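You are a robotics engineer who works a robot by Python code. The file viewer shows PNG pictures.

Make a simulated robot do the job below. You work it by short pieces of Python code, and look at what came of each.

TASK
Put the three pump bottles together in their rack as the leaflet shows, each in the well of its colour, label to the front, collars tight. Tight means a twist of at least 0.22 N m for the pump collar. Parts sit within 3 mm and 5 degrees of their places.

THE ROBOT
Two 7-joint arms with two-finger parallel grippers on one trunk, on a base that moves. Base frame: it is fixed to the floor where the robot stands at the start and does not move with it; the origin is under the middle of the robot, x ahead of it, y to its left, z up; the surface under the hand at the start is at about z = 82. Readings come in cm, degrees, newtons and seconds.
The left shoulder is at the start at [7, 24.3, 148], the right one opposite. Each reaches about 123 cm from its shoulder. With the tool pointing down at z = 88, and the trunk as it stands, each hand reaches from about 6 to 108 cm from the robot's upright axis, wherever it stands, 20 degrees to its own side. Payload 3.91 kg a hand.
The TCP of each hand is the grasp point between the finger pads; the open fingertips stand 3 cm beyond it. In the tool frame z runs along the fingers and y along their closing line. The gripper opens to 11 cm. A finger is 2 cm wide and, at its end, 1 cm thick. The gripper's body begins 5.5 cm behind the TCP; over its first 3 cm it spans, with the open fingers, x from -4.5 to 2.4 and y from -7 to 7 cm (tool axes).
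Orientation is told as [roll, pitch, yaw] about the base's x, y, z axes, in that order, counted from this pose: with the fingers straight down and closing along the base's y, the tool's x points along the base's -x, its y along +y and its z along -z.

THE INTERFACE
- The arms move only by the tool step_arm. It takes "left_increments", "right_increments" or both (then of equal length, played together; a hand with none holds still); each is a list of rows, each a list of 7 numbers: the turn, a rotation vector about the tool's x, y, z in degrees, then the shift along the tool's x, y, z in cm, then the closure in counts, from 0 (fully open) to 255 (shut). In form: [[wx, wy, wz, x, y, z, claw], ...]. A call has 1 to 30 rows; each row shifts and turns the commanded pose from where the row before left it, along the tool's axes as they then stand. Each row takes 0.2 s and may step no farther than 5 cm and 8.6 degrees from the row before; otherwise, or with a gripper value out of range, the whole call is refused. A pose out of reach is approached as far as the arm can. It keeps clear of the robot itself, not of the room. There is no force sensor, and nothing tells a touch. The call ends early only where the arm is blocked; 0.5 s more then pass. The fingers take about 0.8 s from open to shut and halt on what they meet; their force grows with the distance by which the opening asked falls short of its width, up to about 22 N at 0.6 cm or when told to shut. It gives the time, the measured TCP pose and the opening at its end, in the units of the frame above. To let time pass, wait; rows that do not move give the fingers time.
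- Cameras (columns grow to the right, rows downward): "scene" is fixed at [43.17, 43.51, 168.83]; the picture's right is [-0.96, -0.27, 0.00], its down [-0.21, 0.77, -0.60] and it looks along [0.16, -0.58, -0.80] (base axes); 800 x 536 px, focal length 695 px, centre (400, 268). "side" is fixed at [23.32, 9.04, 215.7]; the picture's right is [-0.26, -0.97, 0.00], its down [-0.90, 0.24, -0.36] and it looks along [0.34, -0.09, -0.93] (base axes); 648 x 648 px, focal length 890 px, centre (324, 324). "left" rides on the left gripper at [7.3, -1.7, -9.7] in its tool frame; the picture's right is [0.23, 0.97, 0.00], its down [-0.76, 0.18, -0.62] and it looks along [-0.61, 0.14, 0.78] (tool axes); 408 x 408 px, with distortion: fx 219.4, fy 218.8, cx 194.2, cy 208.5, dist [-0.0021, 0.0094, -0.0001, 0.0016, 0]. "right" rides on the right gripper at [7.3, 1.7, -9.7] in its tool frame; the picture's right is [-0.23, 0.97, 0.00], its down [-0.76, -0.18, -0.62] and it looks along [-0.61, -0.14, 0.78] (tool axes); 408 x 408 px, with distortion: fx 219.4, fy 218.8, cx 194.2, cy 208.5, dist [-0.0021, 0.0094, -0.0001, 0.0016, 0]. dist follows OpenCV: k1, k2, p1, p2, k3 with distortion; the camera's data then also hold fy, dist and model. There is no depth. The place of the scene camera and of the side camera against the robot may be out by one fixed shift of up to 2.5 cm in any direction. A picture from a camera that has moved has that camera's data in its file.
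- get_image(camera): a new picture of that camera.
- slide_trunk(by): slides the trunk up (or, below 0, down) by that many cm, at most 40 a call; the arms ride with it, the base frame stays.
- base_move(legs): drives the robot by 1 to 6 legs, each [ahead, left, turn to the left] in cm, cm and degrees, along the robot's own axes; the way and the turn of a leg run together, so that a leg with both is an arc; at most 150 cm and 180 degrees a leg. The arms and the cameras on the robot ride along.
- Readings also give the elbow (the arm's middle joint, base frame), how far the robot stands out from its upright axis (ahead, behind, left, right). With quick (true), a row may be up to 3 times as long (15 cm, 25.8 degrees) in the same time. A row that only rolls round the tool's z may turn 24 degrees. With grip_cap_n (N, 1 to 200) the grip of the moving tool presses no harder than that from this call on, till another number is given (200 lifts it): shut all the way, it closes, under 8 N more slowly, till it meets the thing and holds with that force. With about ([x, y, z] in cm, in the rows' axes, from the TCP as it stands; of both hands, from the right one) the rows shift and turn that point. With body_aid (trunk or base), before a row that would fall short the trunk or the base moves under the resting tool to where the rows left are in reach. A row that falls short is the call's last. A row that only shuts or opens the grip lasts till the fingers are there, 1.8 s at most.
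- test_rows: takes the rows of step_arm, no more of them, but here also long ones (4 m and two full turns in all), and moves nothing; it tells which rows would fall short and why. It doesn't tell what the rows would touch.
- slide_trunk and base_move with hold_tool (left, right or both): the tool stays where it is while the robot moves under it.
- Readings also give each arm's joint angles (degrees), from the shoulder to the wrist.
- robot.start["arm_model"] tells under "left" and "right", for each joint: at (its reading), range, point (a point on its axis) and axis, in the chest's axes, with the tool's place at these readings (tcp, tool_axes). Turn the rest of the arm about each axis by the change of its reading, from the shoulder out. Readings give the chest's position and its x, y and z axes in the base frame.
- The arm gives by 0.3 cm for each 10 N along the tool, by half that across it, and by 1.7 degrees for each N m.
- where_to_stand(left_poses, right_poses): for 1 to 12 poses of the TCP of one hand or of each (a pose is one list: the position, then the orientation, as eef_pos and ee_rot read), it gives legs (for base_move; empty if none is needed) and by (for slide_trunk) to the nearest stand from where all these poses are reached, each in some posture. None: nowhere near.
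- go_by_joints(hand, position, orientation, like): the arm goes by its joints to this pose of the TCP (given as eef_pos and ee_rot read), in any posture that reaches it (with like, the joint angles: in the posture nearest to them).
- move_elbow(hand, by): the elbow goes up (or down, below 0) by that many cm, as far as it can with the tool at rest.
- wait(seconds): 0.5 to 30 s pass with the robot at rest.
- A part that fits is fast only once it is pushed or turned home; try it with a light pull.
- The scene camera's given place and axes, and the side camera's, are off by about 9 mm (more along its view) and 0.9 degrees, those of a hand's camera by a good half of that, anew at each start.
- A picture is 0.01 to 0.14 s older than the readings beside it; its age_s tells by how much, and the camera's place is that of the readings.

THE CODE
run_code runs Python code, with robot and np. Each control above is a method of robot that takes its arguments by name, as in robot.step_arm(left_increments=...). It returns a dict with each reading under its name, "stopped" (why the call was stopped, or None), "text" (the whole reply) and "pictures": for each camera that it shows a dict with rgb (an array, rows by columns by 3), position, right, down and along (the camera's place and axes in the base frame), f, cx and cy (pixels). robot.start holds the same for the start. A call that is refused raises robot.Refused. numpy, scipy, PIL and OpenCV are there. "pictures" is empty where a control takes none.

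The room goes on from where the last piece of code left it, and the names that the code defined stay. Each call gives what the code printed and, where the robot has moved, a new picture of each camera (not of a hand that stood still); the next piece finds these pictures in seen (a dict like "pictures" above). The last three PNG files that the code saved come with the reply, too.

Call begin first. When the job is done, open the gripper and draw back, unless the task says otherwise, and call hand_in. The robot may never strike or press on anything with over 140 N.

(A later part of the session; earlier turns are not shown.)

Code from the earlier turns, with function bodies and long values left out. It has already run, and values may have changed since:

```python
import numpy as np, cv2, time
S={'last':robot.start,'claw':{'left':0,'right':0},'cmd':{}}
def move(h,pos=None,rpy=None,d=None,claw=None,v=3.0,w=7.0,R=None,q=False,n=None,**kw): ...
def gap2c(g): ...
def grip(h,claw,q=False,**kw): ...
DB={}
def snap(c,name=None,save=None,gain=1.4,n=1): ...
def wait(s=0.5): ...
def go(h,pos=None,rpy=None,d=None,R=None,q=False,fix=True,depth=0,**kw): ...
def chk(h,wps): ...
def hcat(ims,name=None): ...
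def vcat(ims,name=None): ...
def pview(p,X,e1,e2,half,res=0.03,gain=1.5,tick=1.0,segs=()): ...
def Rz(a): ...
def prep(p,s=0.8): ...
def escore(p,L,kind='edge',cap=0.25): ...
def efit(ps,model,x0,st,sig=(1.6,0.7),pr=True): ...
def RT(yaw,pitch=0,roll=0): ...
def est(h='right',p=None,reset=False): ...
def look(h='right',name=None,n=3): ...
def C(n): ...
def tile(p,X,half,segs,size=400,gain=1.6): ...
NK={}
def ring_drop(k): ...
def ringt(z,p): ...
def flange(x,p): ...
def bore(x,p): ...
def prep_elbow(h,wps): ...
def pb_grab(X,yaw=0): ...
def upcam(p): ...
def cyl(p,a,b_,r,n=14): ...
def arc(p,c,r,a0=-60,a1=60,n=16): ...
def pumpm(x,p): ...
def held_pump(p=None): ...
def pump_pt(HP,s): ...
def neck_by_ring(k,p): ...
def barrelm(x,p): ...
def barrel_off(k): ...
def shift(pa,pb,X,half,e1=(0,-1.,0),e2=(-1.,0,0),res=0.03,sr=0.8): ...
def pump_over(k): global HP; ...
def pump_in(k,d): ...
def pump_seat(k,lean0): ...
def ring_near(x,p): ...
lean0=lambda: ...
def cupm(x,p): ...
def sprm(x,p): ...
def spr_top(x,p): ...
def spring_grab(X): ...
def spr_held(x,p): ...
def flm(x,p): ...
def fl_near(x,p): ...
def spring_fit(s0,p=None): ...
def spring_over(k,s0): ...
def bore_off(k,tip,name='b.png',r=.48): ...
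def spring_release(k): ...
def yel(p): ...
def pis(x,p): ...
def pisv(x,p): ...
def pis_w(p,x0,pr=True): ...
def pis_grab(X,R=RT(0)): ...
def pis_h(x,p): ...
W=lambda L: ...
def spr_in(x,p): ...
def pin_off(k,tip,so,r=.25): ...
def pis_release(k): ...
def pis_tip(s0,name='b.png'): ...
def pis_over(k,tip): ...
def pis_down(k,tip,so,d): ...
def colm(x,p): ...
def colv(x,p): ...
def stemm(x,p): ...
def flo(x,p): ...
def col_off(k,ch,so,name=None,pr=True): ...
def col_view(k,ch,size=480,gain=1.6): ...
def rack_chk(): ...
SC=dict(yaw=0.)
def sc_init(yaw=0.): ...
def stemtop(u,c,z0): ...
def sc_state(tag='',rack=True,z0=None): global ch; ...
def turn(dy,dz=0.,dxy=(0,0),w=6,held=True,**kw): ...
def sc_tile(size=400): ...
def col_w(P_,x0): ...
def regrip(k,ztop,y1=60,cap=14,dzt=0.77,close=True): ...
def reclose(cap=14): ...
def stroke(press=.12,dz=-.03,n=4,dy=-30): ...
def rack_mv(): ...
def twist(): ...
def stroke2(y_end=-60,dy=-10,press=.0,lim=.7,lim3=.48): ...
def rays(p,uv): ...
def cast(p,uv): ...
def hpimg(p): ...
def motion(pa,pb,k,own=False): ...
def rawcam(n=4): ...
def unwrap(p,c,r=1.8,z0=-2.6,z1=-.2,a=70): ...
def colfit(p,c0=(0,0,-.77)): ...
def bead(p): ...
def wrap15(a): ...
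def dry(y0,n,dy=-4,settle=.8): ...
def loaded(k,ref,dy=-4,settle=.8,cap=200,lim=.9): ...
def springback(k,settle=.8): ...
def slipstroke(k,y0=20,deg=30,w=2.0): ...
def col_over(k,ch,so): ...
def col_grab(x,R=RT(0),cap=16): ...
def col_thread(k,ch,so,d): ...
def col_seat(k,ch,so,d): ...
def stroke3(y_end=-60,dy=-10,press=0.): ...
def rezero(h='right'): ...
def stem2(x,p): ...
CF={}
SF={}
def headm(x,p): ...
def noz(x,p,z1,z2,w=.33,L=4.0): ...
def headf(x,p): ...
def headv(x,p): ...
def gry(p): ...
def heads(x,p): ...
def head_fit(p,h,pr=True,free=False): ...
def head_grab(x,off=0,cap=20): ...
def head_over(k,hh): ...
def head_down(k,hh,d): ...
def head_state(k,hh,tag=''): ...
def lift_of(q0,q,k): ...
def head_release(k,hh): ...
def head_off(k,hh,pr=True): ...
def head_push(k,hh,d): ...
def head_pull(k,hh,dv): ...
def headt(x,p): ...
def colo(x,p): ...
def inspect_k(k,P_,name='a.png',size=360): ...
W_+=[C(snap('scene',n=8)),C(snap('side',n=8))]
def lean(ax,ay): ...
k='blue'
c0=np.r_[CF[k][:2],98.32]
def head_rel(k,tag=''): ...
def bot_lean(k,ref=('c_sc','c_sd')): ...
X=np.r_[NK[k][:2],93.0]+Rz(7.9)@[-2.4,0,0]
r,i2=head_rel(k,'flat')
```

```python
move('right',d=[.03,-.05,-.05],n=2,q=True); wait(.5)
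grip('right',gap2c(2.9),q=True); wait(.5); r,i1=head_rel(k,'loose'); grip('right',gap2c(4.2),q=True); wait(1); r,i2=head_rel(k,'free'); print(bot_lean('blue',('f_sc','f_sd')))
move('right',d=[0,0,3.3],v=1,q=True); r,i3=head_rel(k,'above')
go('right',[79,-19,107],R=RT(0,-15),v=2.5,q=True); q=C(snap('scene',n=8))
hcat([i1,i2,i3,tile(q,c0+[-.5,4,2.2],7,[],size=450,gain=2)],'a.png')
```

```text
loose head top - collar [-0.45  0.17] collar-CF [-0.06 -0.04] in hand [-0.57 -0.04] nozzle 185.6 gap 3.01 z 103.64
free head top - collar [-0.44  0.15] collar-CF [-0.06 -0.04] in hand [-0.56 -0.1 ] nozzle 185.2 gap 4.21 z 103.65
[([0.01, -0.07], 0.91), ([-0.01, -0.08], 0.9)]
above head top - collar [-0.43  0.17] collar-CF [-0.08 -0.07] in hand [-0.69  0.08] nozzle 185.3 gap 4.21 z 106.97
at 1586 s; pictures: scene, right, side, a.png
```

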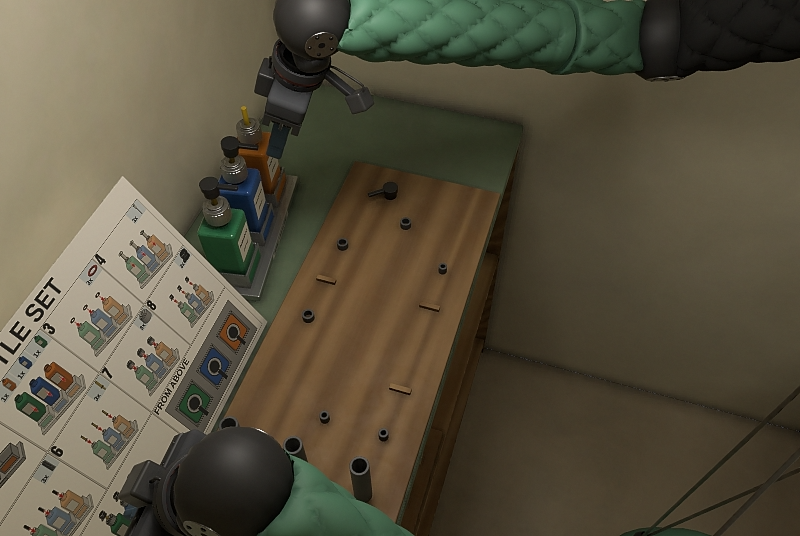

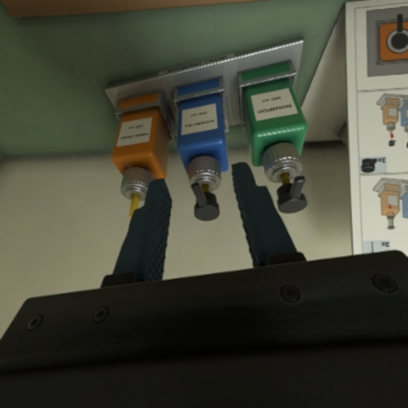

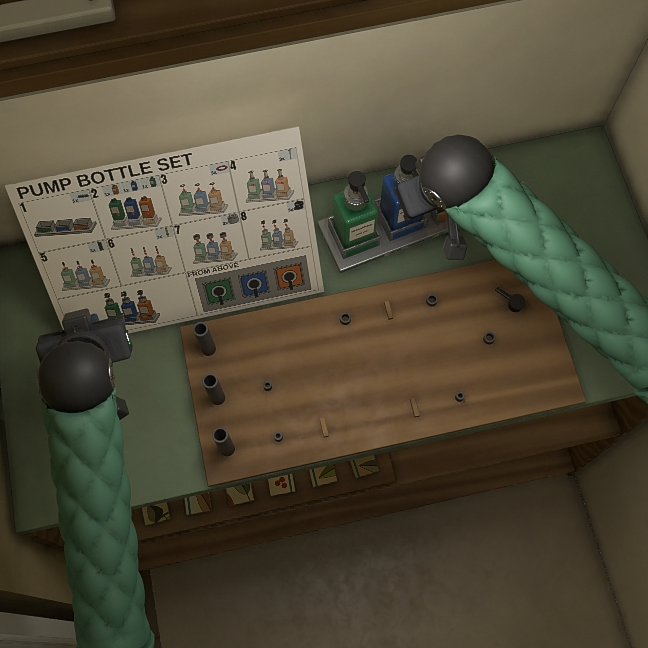

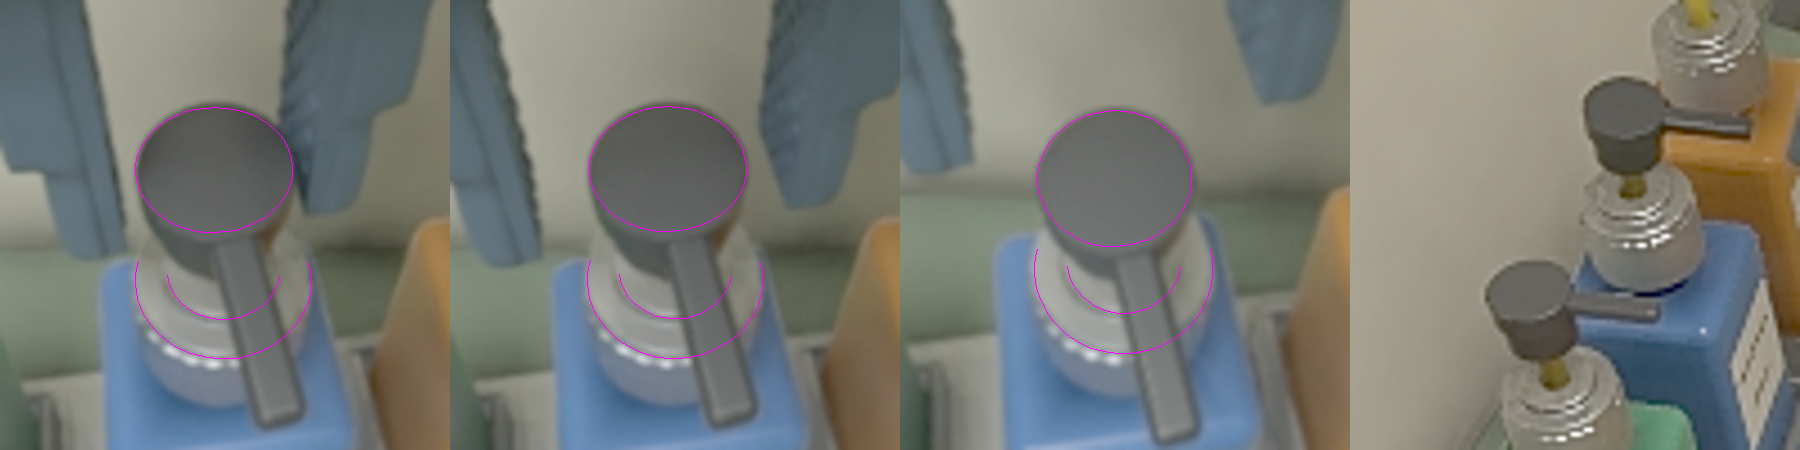

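```python
def aim(X,yaw,pitch,dist=15,dy=0.,up=1.0):
    "tool pose whose camera sees X in the free gap ahead of the fingers"
    Rm=RT(yaw,pitch); cam=np.array([7.3,1.7,-9.7]); v=np.array([up,dy,6.0])-cam; v/=np.linalg.norm(v)
    return np.array(X)-Rm@(cam+v*dist),Rm
grip('right',gap2c(9),q=True); XB=c0+[0,0,1.5]
for yw,pt in((8,-45),(-45,-42),(55,-42)):
    t,Rm=aim(XB,yw,pt,19); tips=[t+Rm@[0,s*5,3] for s in(1,-1)]; print(yw,pt,t,np.round(tips,1).tolist())
    chk('right',[(np.round(t,1),[0,pt,yw])])
```

```text
8 -45 [ 82.36 -19.17 104.98] [[83.7, -14.1, 102.5], [85.6, -23.8, 103.7]]
[ 82.4 -19.2 105. ] [0, -45, 8] j [ 25.  39. -32. 103.  20. -58.  24.] elb [ 24. -46. 110.] bad 3.9
-45 -42 [ 84.65 -14.52 105.28] [[89.4, -12.4, 102.7], [82.9, -19.9, 103.9]]
[ 84.6 -14.5 105.3] [0, -42, -45] j [ 35.  24. -40.  93.  -8. -98.  67.] elb [ 35. -33. 109.] bad 0.0
55 -42 [ 84.63 -23.16 105.28] [[81.7, -18.8, 102.7], [90.2, -24.0, 103.9]]
[ 84.6 -23.2 105.3] [0, -42, 55] j [ 31.  42. -30.  88.  78. -58. -48.] elb [ 27. -49. 114.] bad 10.2
at 1587 s; pictures: scene, right, side
```

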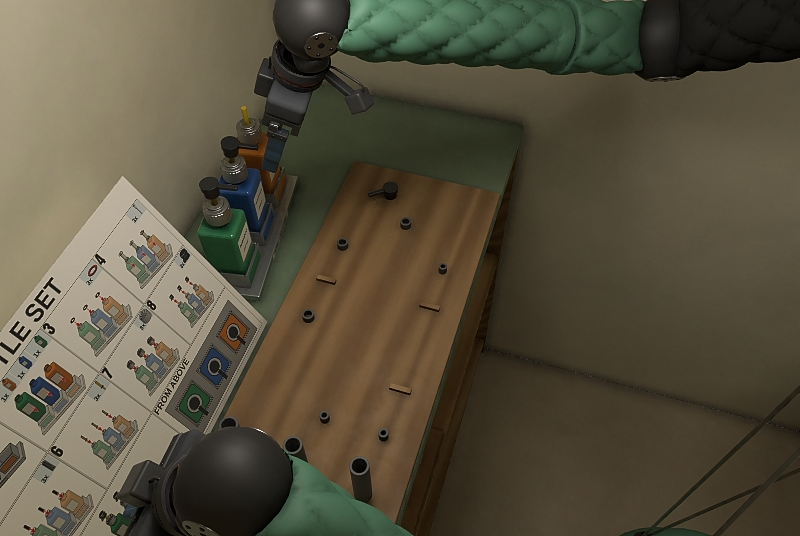

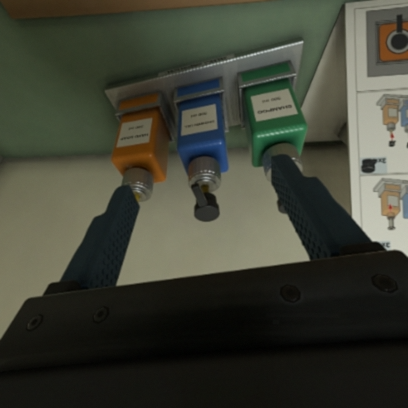

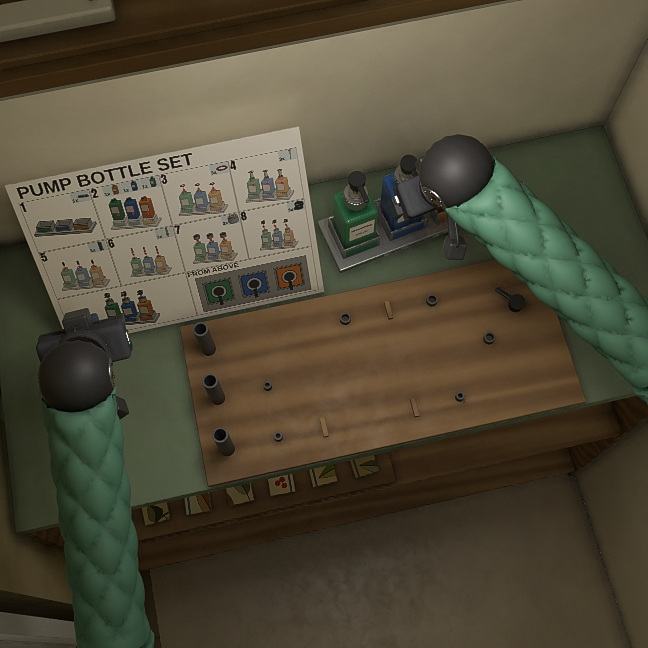

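```python
def reg(p,k):
    "shift the camera so that the collar's outline lands on its known place"
    c0=np.r_[CF[k][:2],98.32]
    m=lambda x,p:colo(x,p)+[(L,'edge') for L in cyl(p,[x[0],x[1],x[2]-.9],[x[0],x[1],x[2]-2.5],1.8,10)]+[(arc(p,[x[0],x[1],x[2]-2.68],1.78,-60,60,16),'edge')]
    qq=prep(dict(p),.7); best=None
    for dx,dy in((0,0),(.2,0),(-.2,0),(0,.15),(0,-.15)):
        f=efit([p],m,c0+[dx,dy,0],[.04,.04,0],sig=(.9,.7),pr=False); sc=sum(escore(qq,L) for L,_ in m(f,qq))-.6*np.sum((f-c0)**2)
        if best is None or sc>best[0]: best=(sc,f)
    q=dict(p); q['position']=np.array(p['position'])-(best[1]-c0); return q,(best[1]-c0)[:2],m(c0,q)
def side_view(q,k,half=3.2,res=0.011,segs=()):
    c0=np.r_[CF[k][:2],100.0]; v=c0-q['position']; v[2]=0; v/=np.linalg.norm(v); e1=np.array([v[1],-v[0],0])
    return pview(q,c0,e1,np.array([0,0,-1.]),half,res=res,gain=2.2,tick=0,segs=list(segs)+[np.array([c0+[0,0,-3],c0+[0,0,3]])]),np.degrees(np.arctan2(v[1],v[0]))
ims=[]
for p in(W_[0],W_[1],W_[2]):
    q,s,m=reg(p,'blue'); im,az=side_view(q,'blue',segs=[L for L,_ in m]); ims.append(im); print(s,az)
ig=[]
for p in(W_[0],C('hf3_green'),W_[2]):
    q,s,m=reg(p,'green'); im,az=side_view(q,'green',segs=[L for L,_ in m]); ig.append(im); print(s,az)
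vcat([hcat(ims),hcat(ig)],'a.png')
```

```text
[ 0.12 -0.08] -14.68623622147682
[0.03 0.05] 33.4347426860063
[-0.   -0.12] -53.57010360964386
[ 0.07 -0.09] 9.729894849328673
[ 0.07 -0.04] -0.6931922617963419
[ 0.04 -0.18] -37.70144597638705
at 1587 s; pictures: a.png
```

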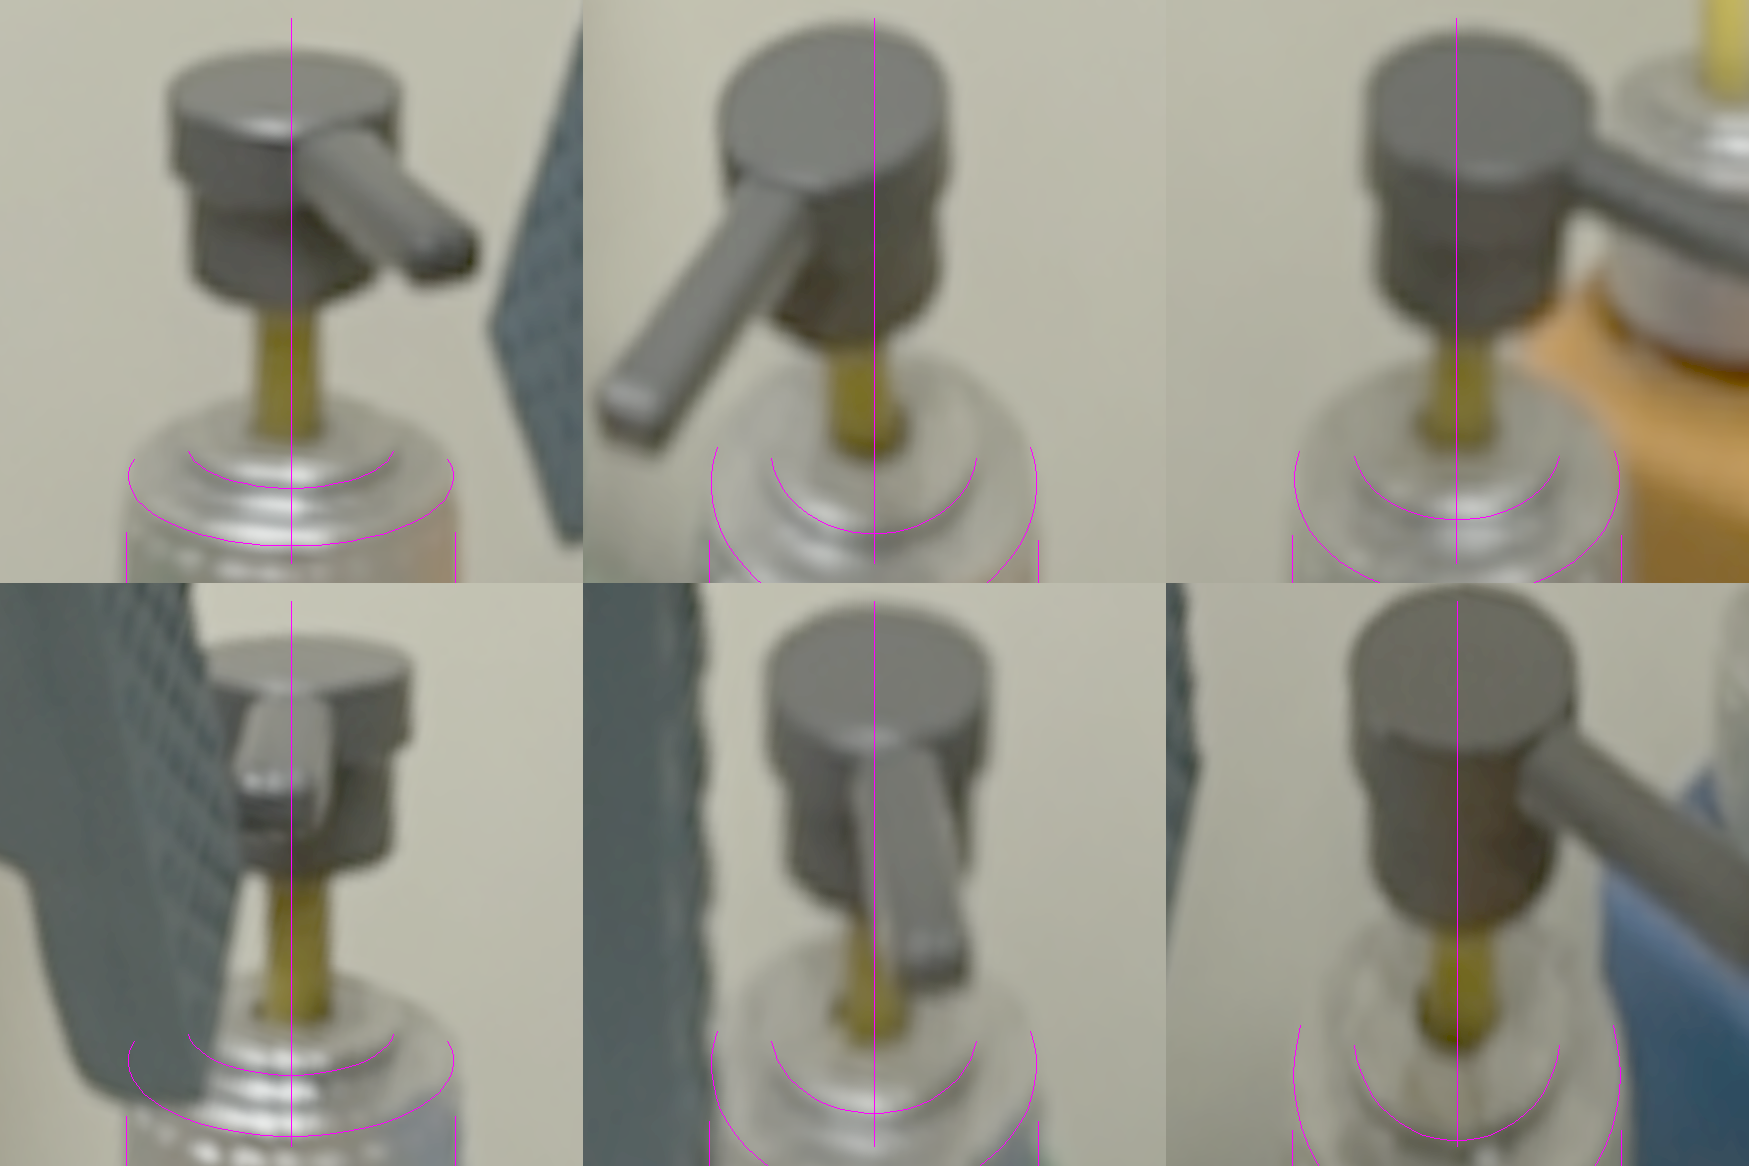

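```python
import inspect
from PIL import Image
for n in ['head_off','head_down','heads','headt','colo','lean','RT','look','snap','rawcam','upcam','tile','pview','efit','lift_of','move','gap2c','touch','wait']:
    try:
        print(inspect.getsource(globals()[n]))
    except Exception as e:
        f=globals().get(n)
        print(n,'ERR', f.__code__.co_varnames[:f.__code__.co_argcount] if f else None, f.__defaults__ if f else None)
for cam in ('scene','side','right'):
    r=robot.get_image(camera=cam); p=r['pictures'][cam]; Image.fromarray(p['rgb']).resize((p['rgb'].shape[1]*3//2,p['rgb'].shape[0]*3//2),Image.LANCZOS).save({'scene':'a.png','side':'b.png','right':'c.png'}[cam])
print(r['text'][:1500])
```

```text
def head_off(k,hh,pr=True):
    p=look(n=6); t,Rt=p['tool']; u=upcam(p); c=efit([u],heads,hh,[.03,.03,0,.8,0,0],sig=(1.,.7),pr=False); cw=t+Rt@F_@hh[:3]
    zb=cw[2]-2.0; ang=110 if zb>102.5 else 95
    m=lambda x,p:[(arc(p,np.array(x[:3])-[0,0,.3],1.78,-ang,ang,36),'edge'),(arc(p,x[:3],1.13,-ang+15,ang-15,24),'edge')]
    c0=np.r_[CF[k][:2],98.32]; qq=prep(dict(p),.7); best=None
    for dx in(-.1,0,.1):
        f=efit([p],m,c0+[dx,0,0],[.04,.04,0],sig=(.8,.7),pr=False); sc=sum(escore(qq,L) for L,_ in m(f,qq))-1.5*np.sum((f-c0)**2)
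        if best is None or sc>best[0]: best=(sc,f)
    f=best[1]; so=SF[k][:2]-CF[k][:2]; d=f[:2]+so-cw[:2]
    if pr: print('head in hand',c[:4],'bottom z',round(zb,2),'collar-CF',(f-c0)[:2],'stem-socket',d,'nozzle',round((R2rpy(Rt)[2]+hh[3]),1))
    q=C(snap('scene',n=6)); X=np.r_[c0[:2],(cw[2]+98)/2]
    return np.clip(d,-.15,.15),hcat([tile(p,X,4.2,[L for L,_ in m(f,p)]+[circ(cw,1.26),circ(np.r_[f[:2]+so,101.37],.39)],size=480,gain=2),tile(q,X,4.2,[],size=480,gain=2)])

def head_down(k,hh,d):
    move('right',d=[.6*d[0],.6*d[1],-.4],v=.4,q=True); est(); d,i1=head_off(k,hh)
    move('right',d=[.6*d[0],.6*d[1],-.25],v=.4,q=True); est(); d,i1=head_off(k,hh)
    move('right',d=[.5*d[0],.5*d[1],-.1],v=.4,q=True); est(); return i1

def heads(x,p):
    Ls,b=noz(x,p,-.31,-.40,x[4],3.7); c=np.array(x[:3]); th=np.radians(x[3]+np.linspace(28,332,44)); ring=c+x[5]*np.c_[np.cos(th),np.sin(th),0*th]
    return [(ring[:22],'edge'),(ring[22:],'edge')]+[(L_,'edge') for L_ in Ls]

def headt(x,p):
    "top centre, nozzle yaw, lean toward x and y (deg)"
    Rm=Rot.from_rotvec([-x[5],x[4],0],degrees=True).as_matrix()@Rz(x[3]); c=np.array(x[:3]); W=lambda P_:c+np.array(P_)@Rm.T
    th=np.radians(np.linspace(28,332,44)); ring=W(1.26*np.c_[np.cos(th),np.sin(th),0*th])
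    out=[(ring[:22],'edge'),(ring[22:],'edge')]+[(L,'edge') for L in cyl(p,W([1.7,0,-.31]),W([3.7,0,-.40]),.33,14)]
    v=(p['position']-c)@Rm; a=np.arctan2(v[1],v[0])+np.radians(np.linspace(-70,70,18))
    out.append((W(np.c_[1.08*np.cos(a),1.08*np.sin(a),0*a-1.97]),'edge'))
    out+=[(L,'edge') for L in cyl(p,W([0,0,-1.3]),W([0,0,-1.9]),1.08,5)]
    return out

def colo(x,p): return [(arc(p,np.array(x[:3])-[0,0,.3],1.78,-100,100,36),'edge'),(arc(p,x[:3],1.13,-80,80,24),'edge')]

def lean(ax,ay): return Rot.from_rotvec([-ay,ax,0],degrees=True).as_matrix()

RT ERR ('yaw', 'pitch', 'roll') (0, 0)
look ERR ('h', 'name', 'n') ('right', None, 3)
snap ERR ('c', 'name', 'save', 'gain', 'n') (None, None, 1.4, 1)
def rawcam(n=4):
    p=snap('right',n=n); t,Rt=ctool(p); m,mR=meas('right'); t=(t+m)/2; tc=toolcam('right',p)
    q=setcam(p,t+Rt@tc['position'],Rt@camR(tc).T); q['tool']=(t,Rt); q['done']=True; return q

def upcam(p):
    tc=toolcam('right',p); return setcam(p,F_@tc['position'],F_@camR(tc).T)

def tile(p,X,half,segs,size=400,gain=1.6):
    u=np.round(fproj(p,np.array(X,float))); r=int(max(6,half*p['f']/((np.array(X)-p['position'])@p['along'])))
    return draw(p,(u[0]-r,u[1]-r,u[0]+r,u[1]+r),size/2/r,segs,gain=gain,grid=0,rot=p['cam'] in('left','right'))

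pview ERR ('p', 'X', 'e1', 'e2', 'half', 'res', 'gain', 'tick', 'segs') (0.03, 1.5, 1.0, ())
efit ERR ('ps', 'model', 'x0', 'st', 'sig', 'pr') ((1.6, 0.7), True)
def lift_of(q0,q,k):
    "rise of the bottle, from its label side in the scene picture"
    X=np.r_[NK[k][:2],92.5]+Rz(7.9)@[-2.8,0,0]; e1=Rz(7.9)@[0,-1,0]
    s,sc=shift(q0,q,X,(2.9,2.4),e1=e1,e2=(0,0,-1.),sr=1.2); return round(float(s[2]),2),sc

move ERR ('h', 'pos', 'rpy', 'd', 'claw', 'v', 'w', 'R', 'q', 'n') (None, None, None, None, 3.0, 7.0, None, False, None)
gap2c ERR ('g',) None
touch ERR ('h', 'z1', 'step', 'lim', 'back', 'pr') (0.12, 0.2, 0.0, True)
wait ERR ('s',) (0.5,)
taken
at 1587 s; pictures: a.png, b.png, c.png
```

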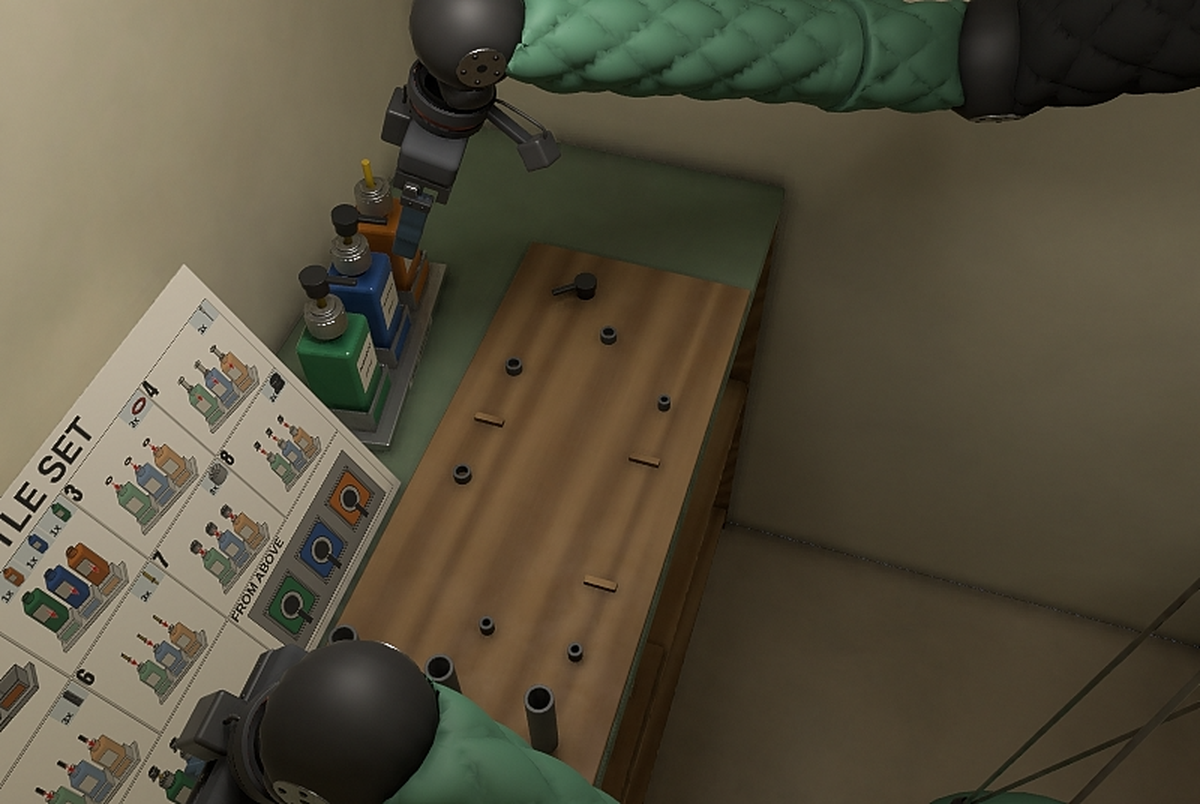

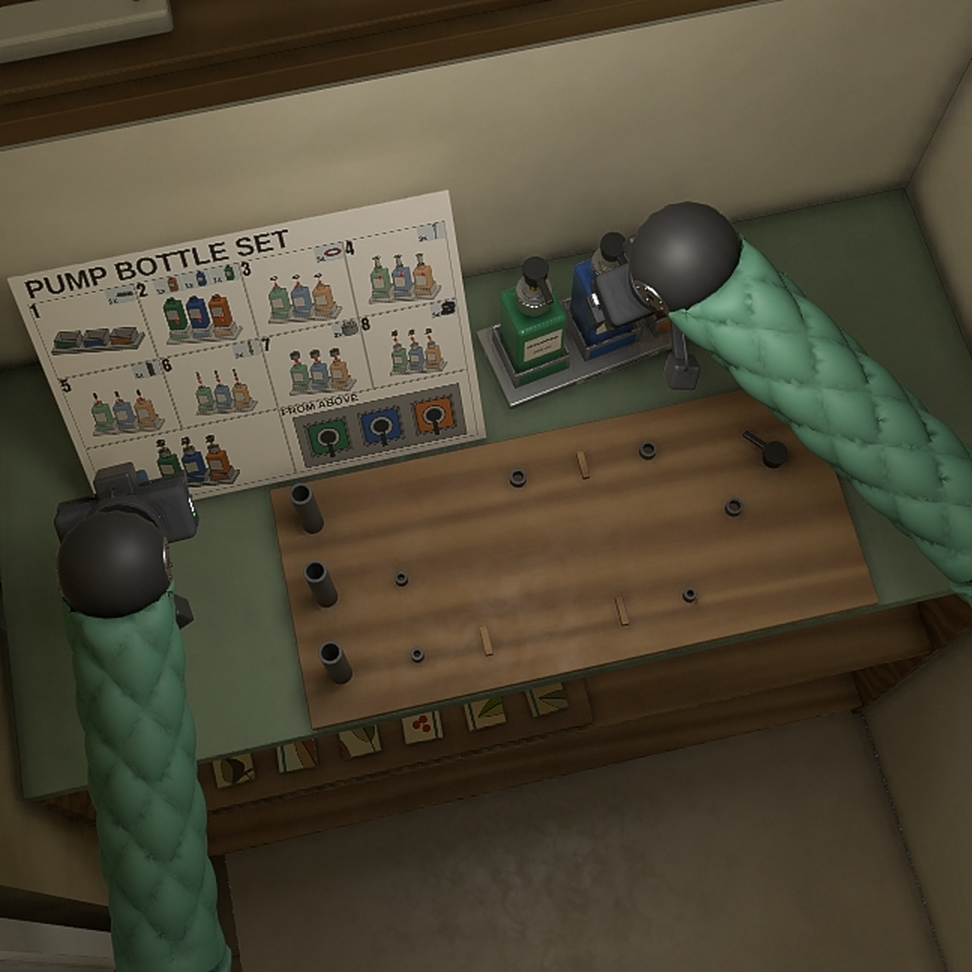

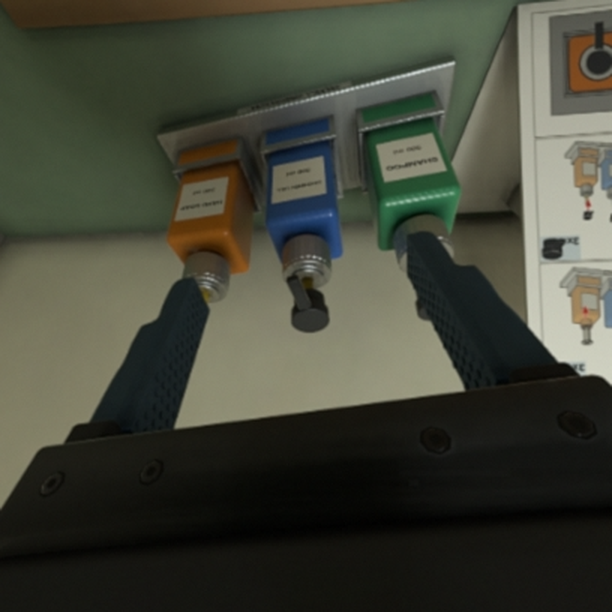

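```python
est(reset=True); rezero()
go('right',[72,-20,105],[0,-5,-10],v=2.5,q=True)
go('right',[68,-22,97],[0,0,-30],v=2.5,q=True)
go('right',[64,-30,91],[0,0,-75],v=2.5,q=True); est(); print(S['last']['right_elbow'] if 'right_elbow' in S['last'] else [k for k in S['last']])
p=look(n=5); x=head_fit(p,[68.05,-32.26,85.05,36]); x=head_fit(p,x); print(x)
hcat([tile(p,x[:3],5,[L for L,_ in heads(x,p)],size=600,gain=2),tile(p,x[:3],5,[],size=600,gain=2)],'a.png'); XO=x.copy()
```

```text
[15.54, -39.49, 102.22]
[ 68.13 -32.47  85.05  39.04   0.36   1.26] score 1.48
[ 68.13 -32.47  85.05  39.02   0.36   1.26] score 1.48
[ 68.13 -32.47  85.05  39.02   0.36   1.26]
at 1592 s; pictures: scene, right, side, a.png
```

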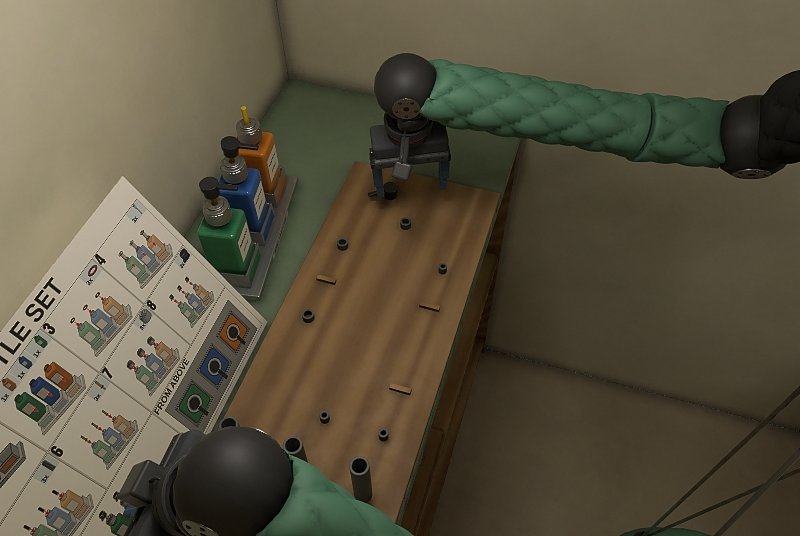

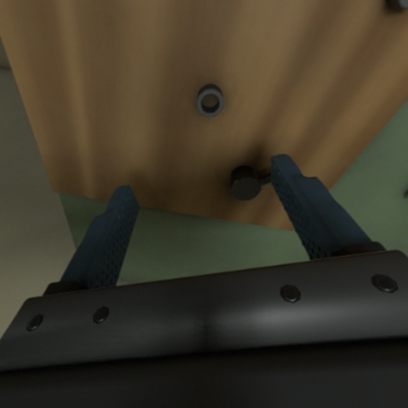

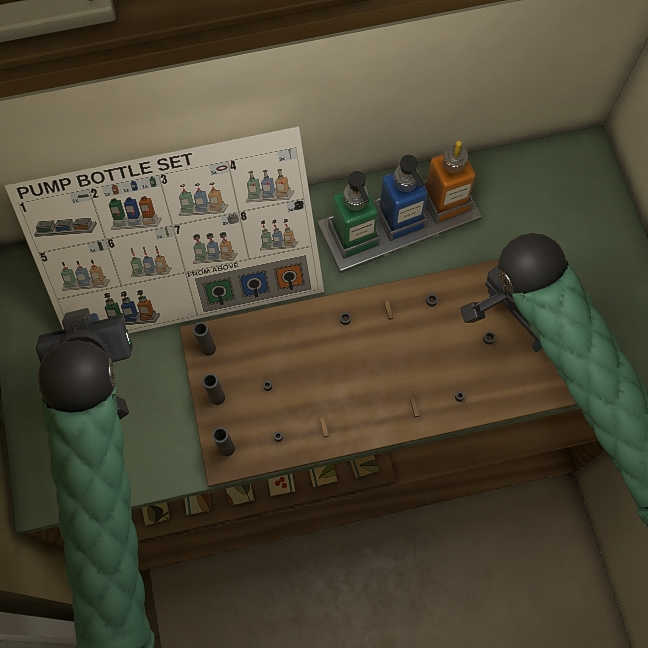

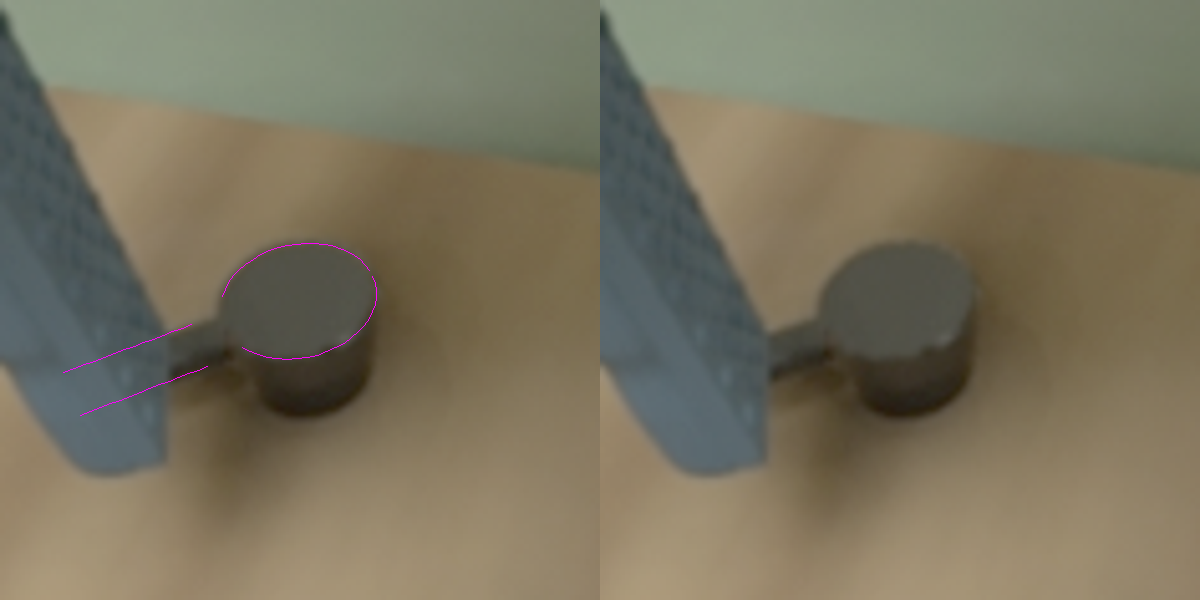

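```python
grip('right',gap2c(5.5),q=True)
go('right',[68.1,-32.4,90],[0,0,-116],v=2,q=True); est(); print(S['last']['right_elbow'],S['last'].get('right_joints'), [k for k in S['last']])
p=look(n=5); x=head_fit(p,XO); x=head_fit(p,x); print(x)
hcat([tile(p,x[:3],5,[L for L,_ in heads(x,p)],size=600,gain=2),tile(p,x[:3],5,[],size=600,gain=2)],'a.png'); XO=x.copy()
```

```text
[19.69, -34.38, 100.69] None ['stopped', 'text', 't', 'left_eef_pos', 'left_ee_rot', 'left_finger_gap', 'left_joint angles', 'left_elbow', 'right_eef_pos', 'right_ee_rot', 'right_finger_gap', 'right_joint angles', 'right_elbow', "right joints allow a turn about the tool's z of", 'trunk travel left (down, up)', 'robot x, y, heading', 'stands out', 'chest position', 'chest axes', 'pictures']
[ 68.04 -32.47  85.05  39.88   0.36   1.26] score 2.268
[ 68.04 -32.47  85.05  39.88   0.36   1.26] score 2.268
[ 68.04 -32.47  85.05  39.88   0.36   1.26]
at 1598 s; pictures: scene, right, side, a.png
```

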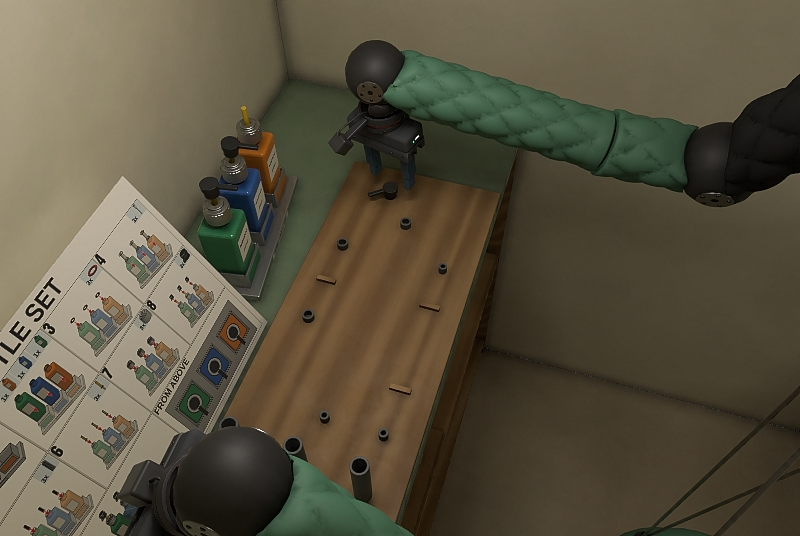

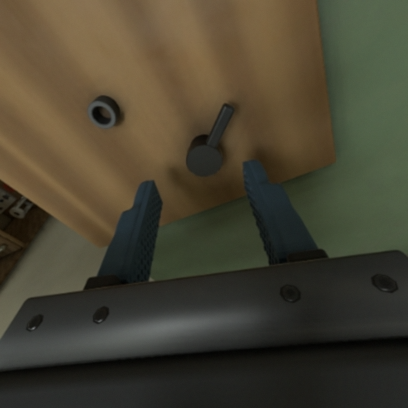

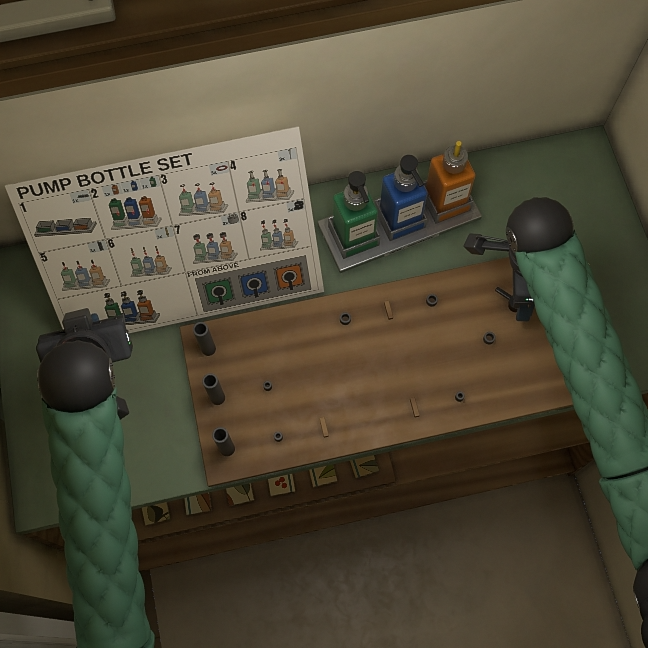

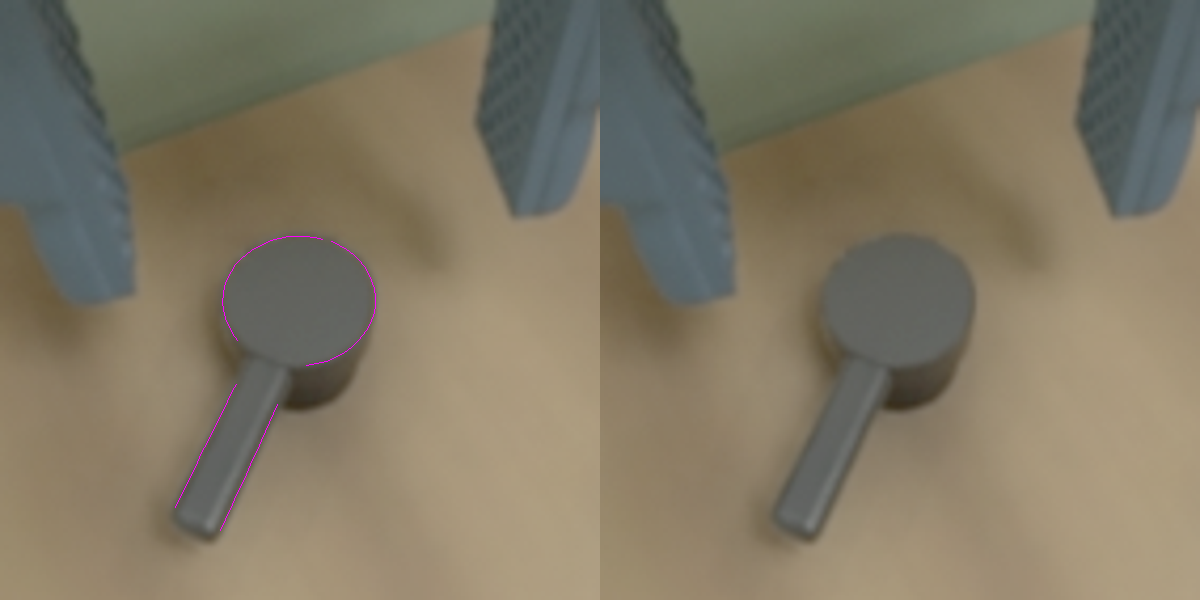

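```python
print(S['last']["right joints allow a turn about the tool's z of"],S['last']['right_joint angles'])
hh=head_grab(XO,off=24); print(hh)
```

```text
[90.0, -310.0] [14.6, 23.3, -5.3, 91.5, 20.8, -108.3, 113.3]
[ 68.11 -32.39  85.05  39.72   0.36   1.26] score 2.248
fine tool [ 68.1  -32.44  86.53] [  -0.02    0.02 -116.1 ] err [ 0.02 -0.02  0.03] [0.02 0.01 0.02] off [-0.1  -0.05 -0.11] j [14, 22, -5, 89, 20, -104, 114] elb [ 19. -33. 100.]
[ 68.18 -32.37  85.05  39.6    0.36   1.26] score 2.226
fine tool [ 68.16 -32.36  86.5 ] [  -0.2     0.01 -116.07] err [-0.    0.02  0.  ] [0.09 0.18 0.05] off [-0.09 -0.01 -0.04] j [14, 22, -5, 89, 21, -104, 114] elb [ 19. -33. 100.]
[ 68.19 -32.45  85.05  39.77   0.36   1.26] score 2.168
head in tool frame before [ -0.06   0.13  -1.45 155.84]
t=1602.1 right pos [ 68.26 -32.42  86.41] rot [  -2.1   -4.2 -110.9] gap 2.42 | err [ 0.01 -0.06 -0.13] [-4.   4.9  7. ] | j [14, 22, -5, 89, 20, -104, 115] elb [19, -33, 100]
gap 2.42 gap 2.42 gap 2.42 [ -0.17  -0.02  -1.45 145.64   0.36   1.26] score 1.888
gap 2.42
[ -0.17   0.01  -1.45 146.05   0.36   1.26] score 1.912
[ -0.17   0.01  -1.45 146.05   0.36   1.26]
at 1606 s; pictures: scene, right, side, a.png
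```

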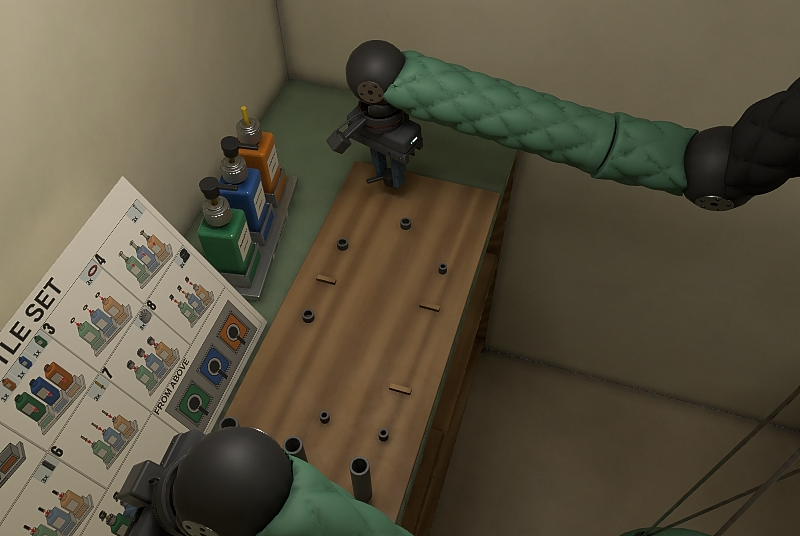

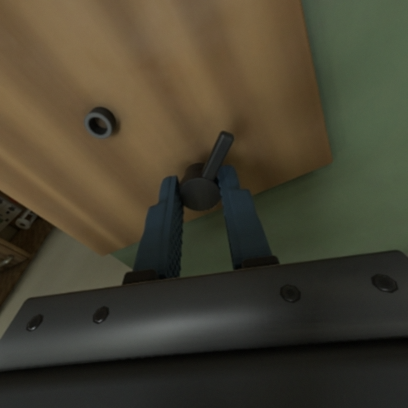

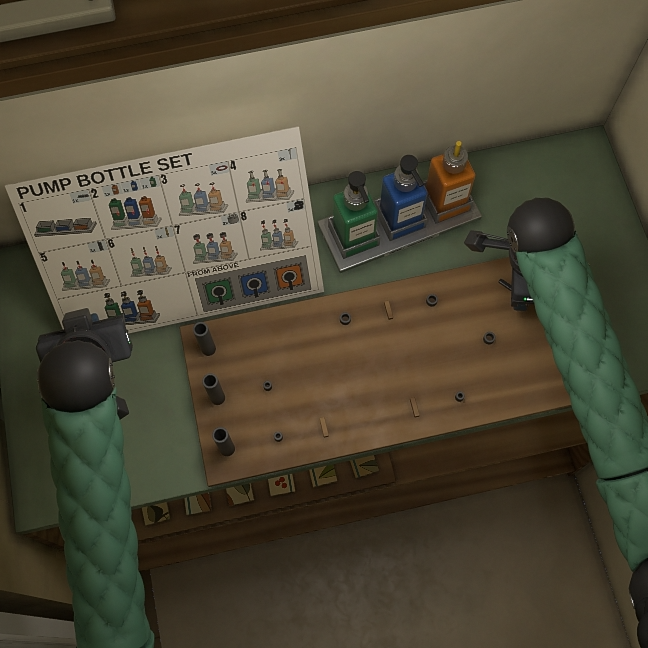

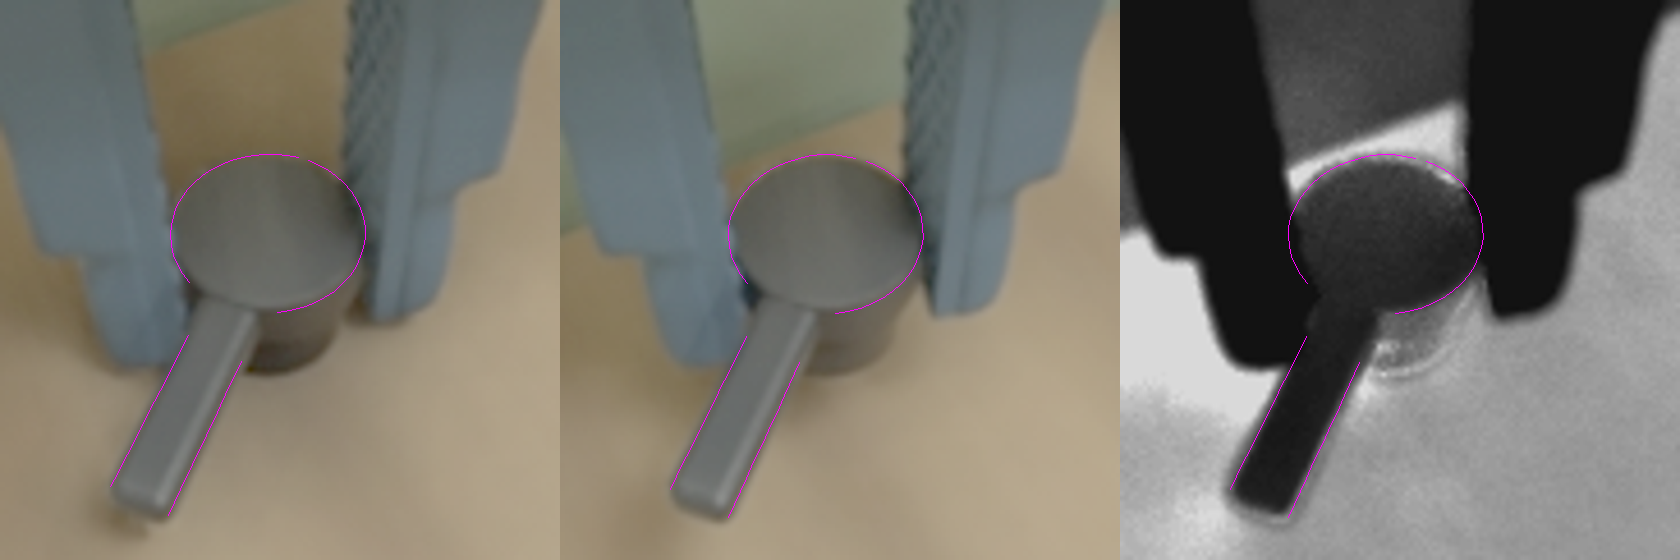

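```python
u=SC['hu']
x=efit([u],headt,[*hh,][:4]+[0,0],[.03,.03,0,1,1,1],sig=(1.2,.7)); print(x)
hcat([tile(u,[-.8,0,-1.6],3.6,[L for L,_ in headt(x,u)],size=600,gain=2.4),tile(u,[-.8,0,-1.6],3.6,[L for L,_ in headt(np.r_[hh[:4],0,0],u)],size=600,gain=2.4)],'a.png')
print(HH if 'HH' in globals() else '')
```

```text
[ -0.15  -0.06  -1.45 148.13   2.57  -6.19] score 2.867
[ -0.15  -0.06  -1.45 148.13   2.57  -6.19]
at 1606 s; pictures: a.png
```

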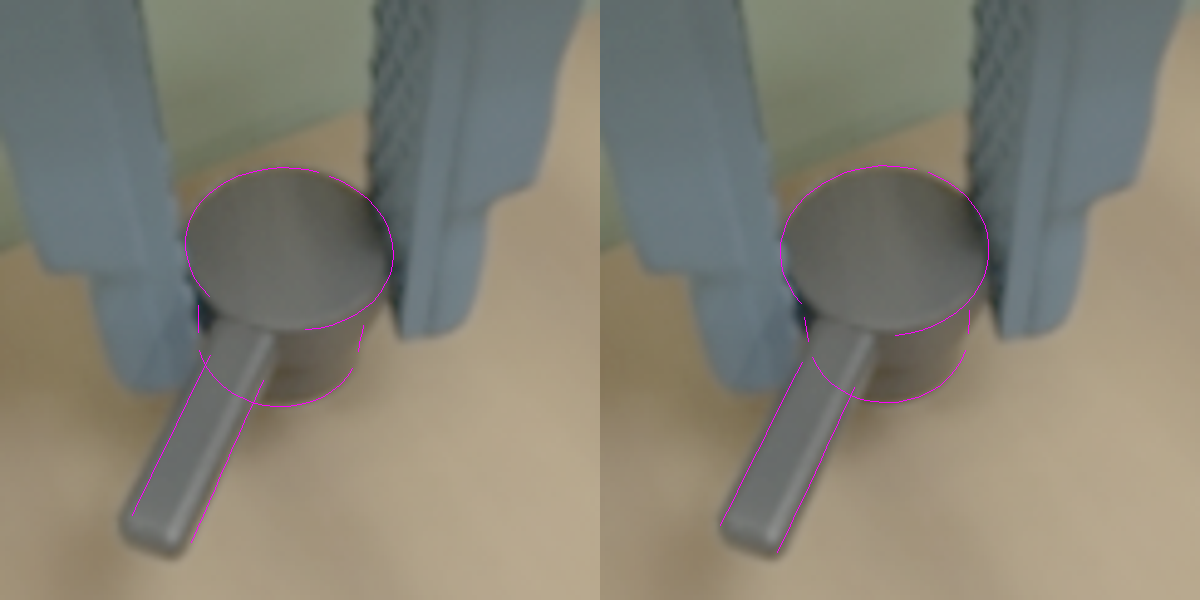

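```python
go('right',[69,-29,97],[0,0,-80],v=2.5,q=True); print(S['last']['right_elbow'])
go('right',[72,-26,100],[0,0,-20],v=2.5,q=True); print(S['last']['right_elbow'])
k=[kk for kk in CF if CF[kk][1]<-25][0]; print(k, CF, SF)
KO=k
snap('scene','o_sc',n=6); snap('side','o_sd',n=6)
d=head_over(k,hh); print(d,S['last']['right_elbow'],S['last']['right_joint angles'])
```

```text
[22.53, -43.97, 107.44]
[24.48, -42.16, 107.63]
orange {'green': array([ 87.1 , -10.51,  98.33]), 'blue': array([ 88.26, -18.85,  98.34]), 'orange': array([ 89.42, -27.19,  98.26])} {'green': array([ 87.1 , -10.59, 101.42,  87.12, -10.57]), 'blue': array([ 88.29, -18.84, 101.37,  88.29, -18.83]), 'orange': array([ 89.44, -27.17, 101.31,  89.49, -27.2 ])}
fine tool [ 89.56 -27.11 107.82] [ 0.2  -0.12 40.85] err [-0.02 -0.04  0.02] [0.23 0.04 0.  ] off [-0.14  0.1  -0.05] j [44, 29, -27, 74, 41, -102, -31] elb [ 39. -38. 116.]
head in hand [ -0.18  -0.    -1.45 145.54] bottom z 104.36 collar-CF [-0.05 -0.01] stem-socket [-0.18 -0.01] nozzle 186.9
head in hand [ -0.17   0.02  -1.45 145.92] bottom z 102.12 collar-CF [0.14 0.08] stem-socket [0.11 0.08] nozzle 186.9
[0.11 0.08] [38.63, -37.8, 115.26] [43.5, 28.5, -26.8, 73.6, 40.4, -100.1, -31.6]
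at 1622 s; pictures: scene, right, side, b.png
```

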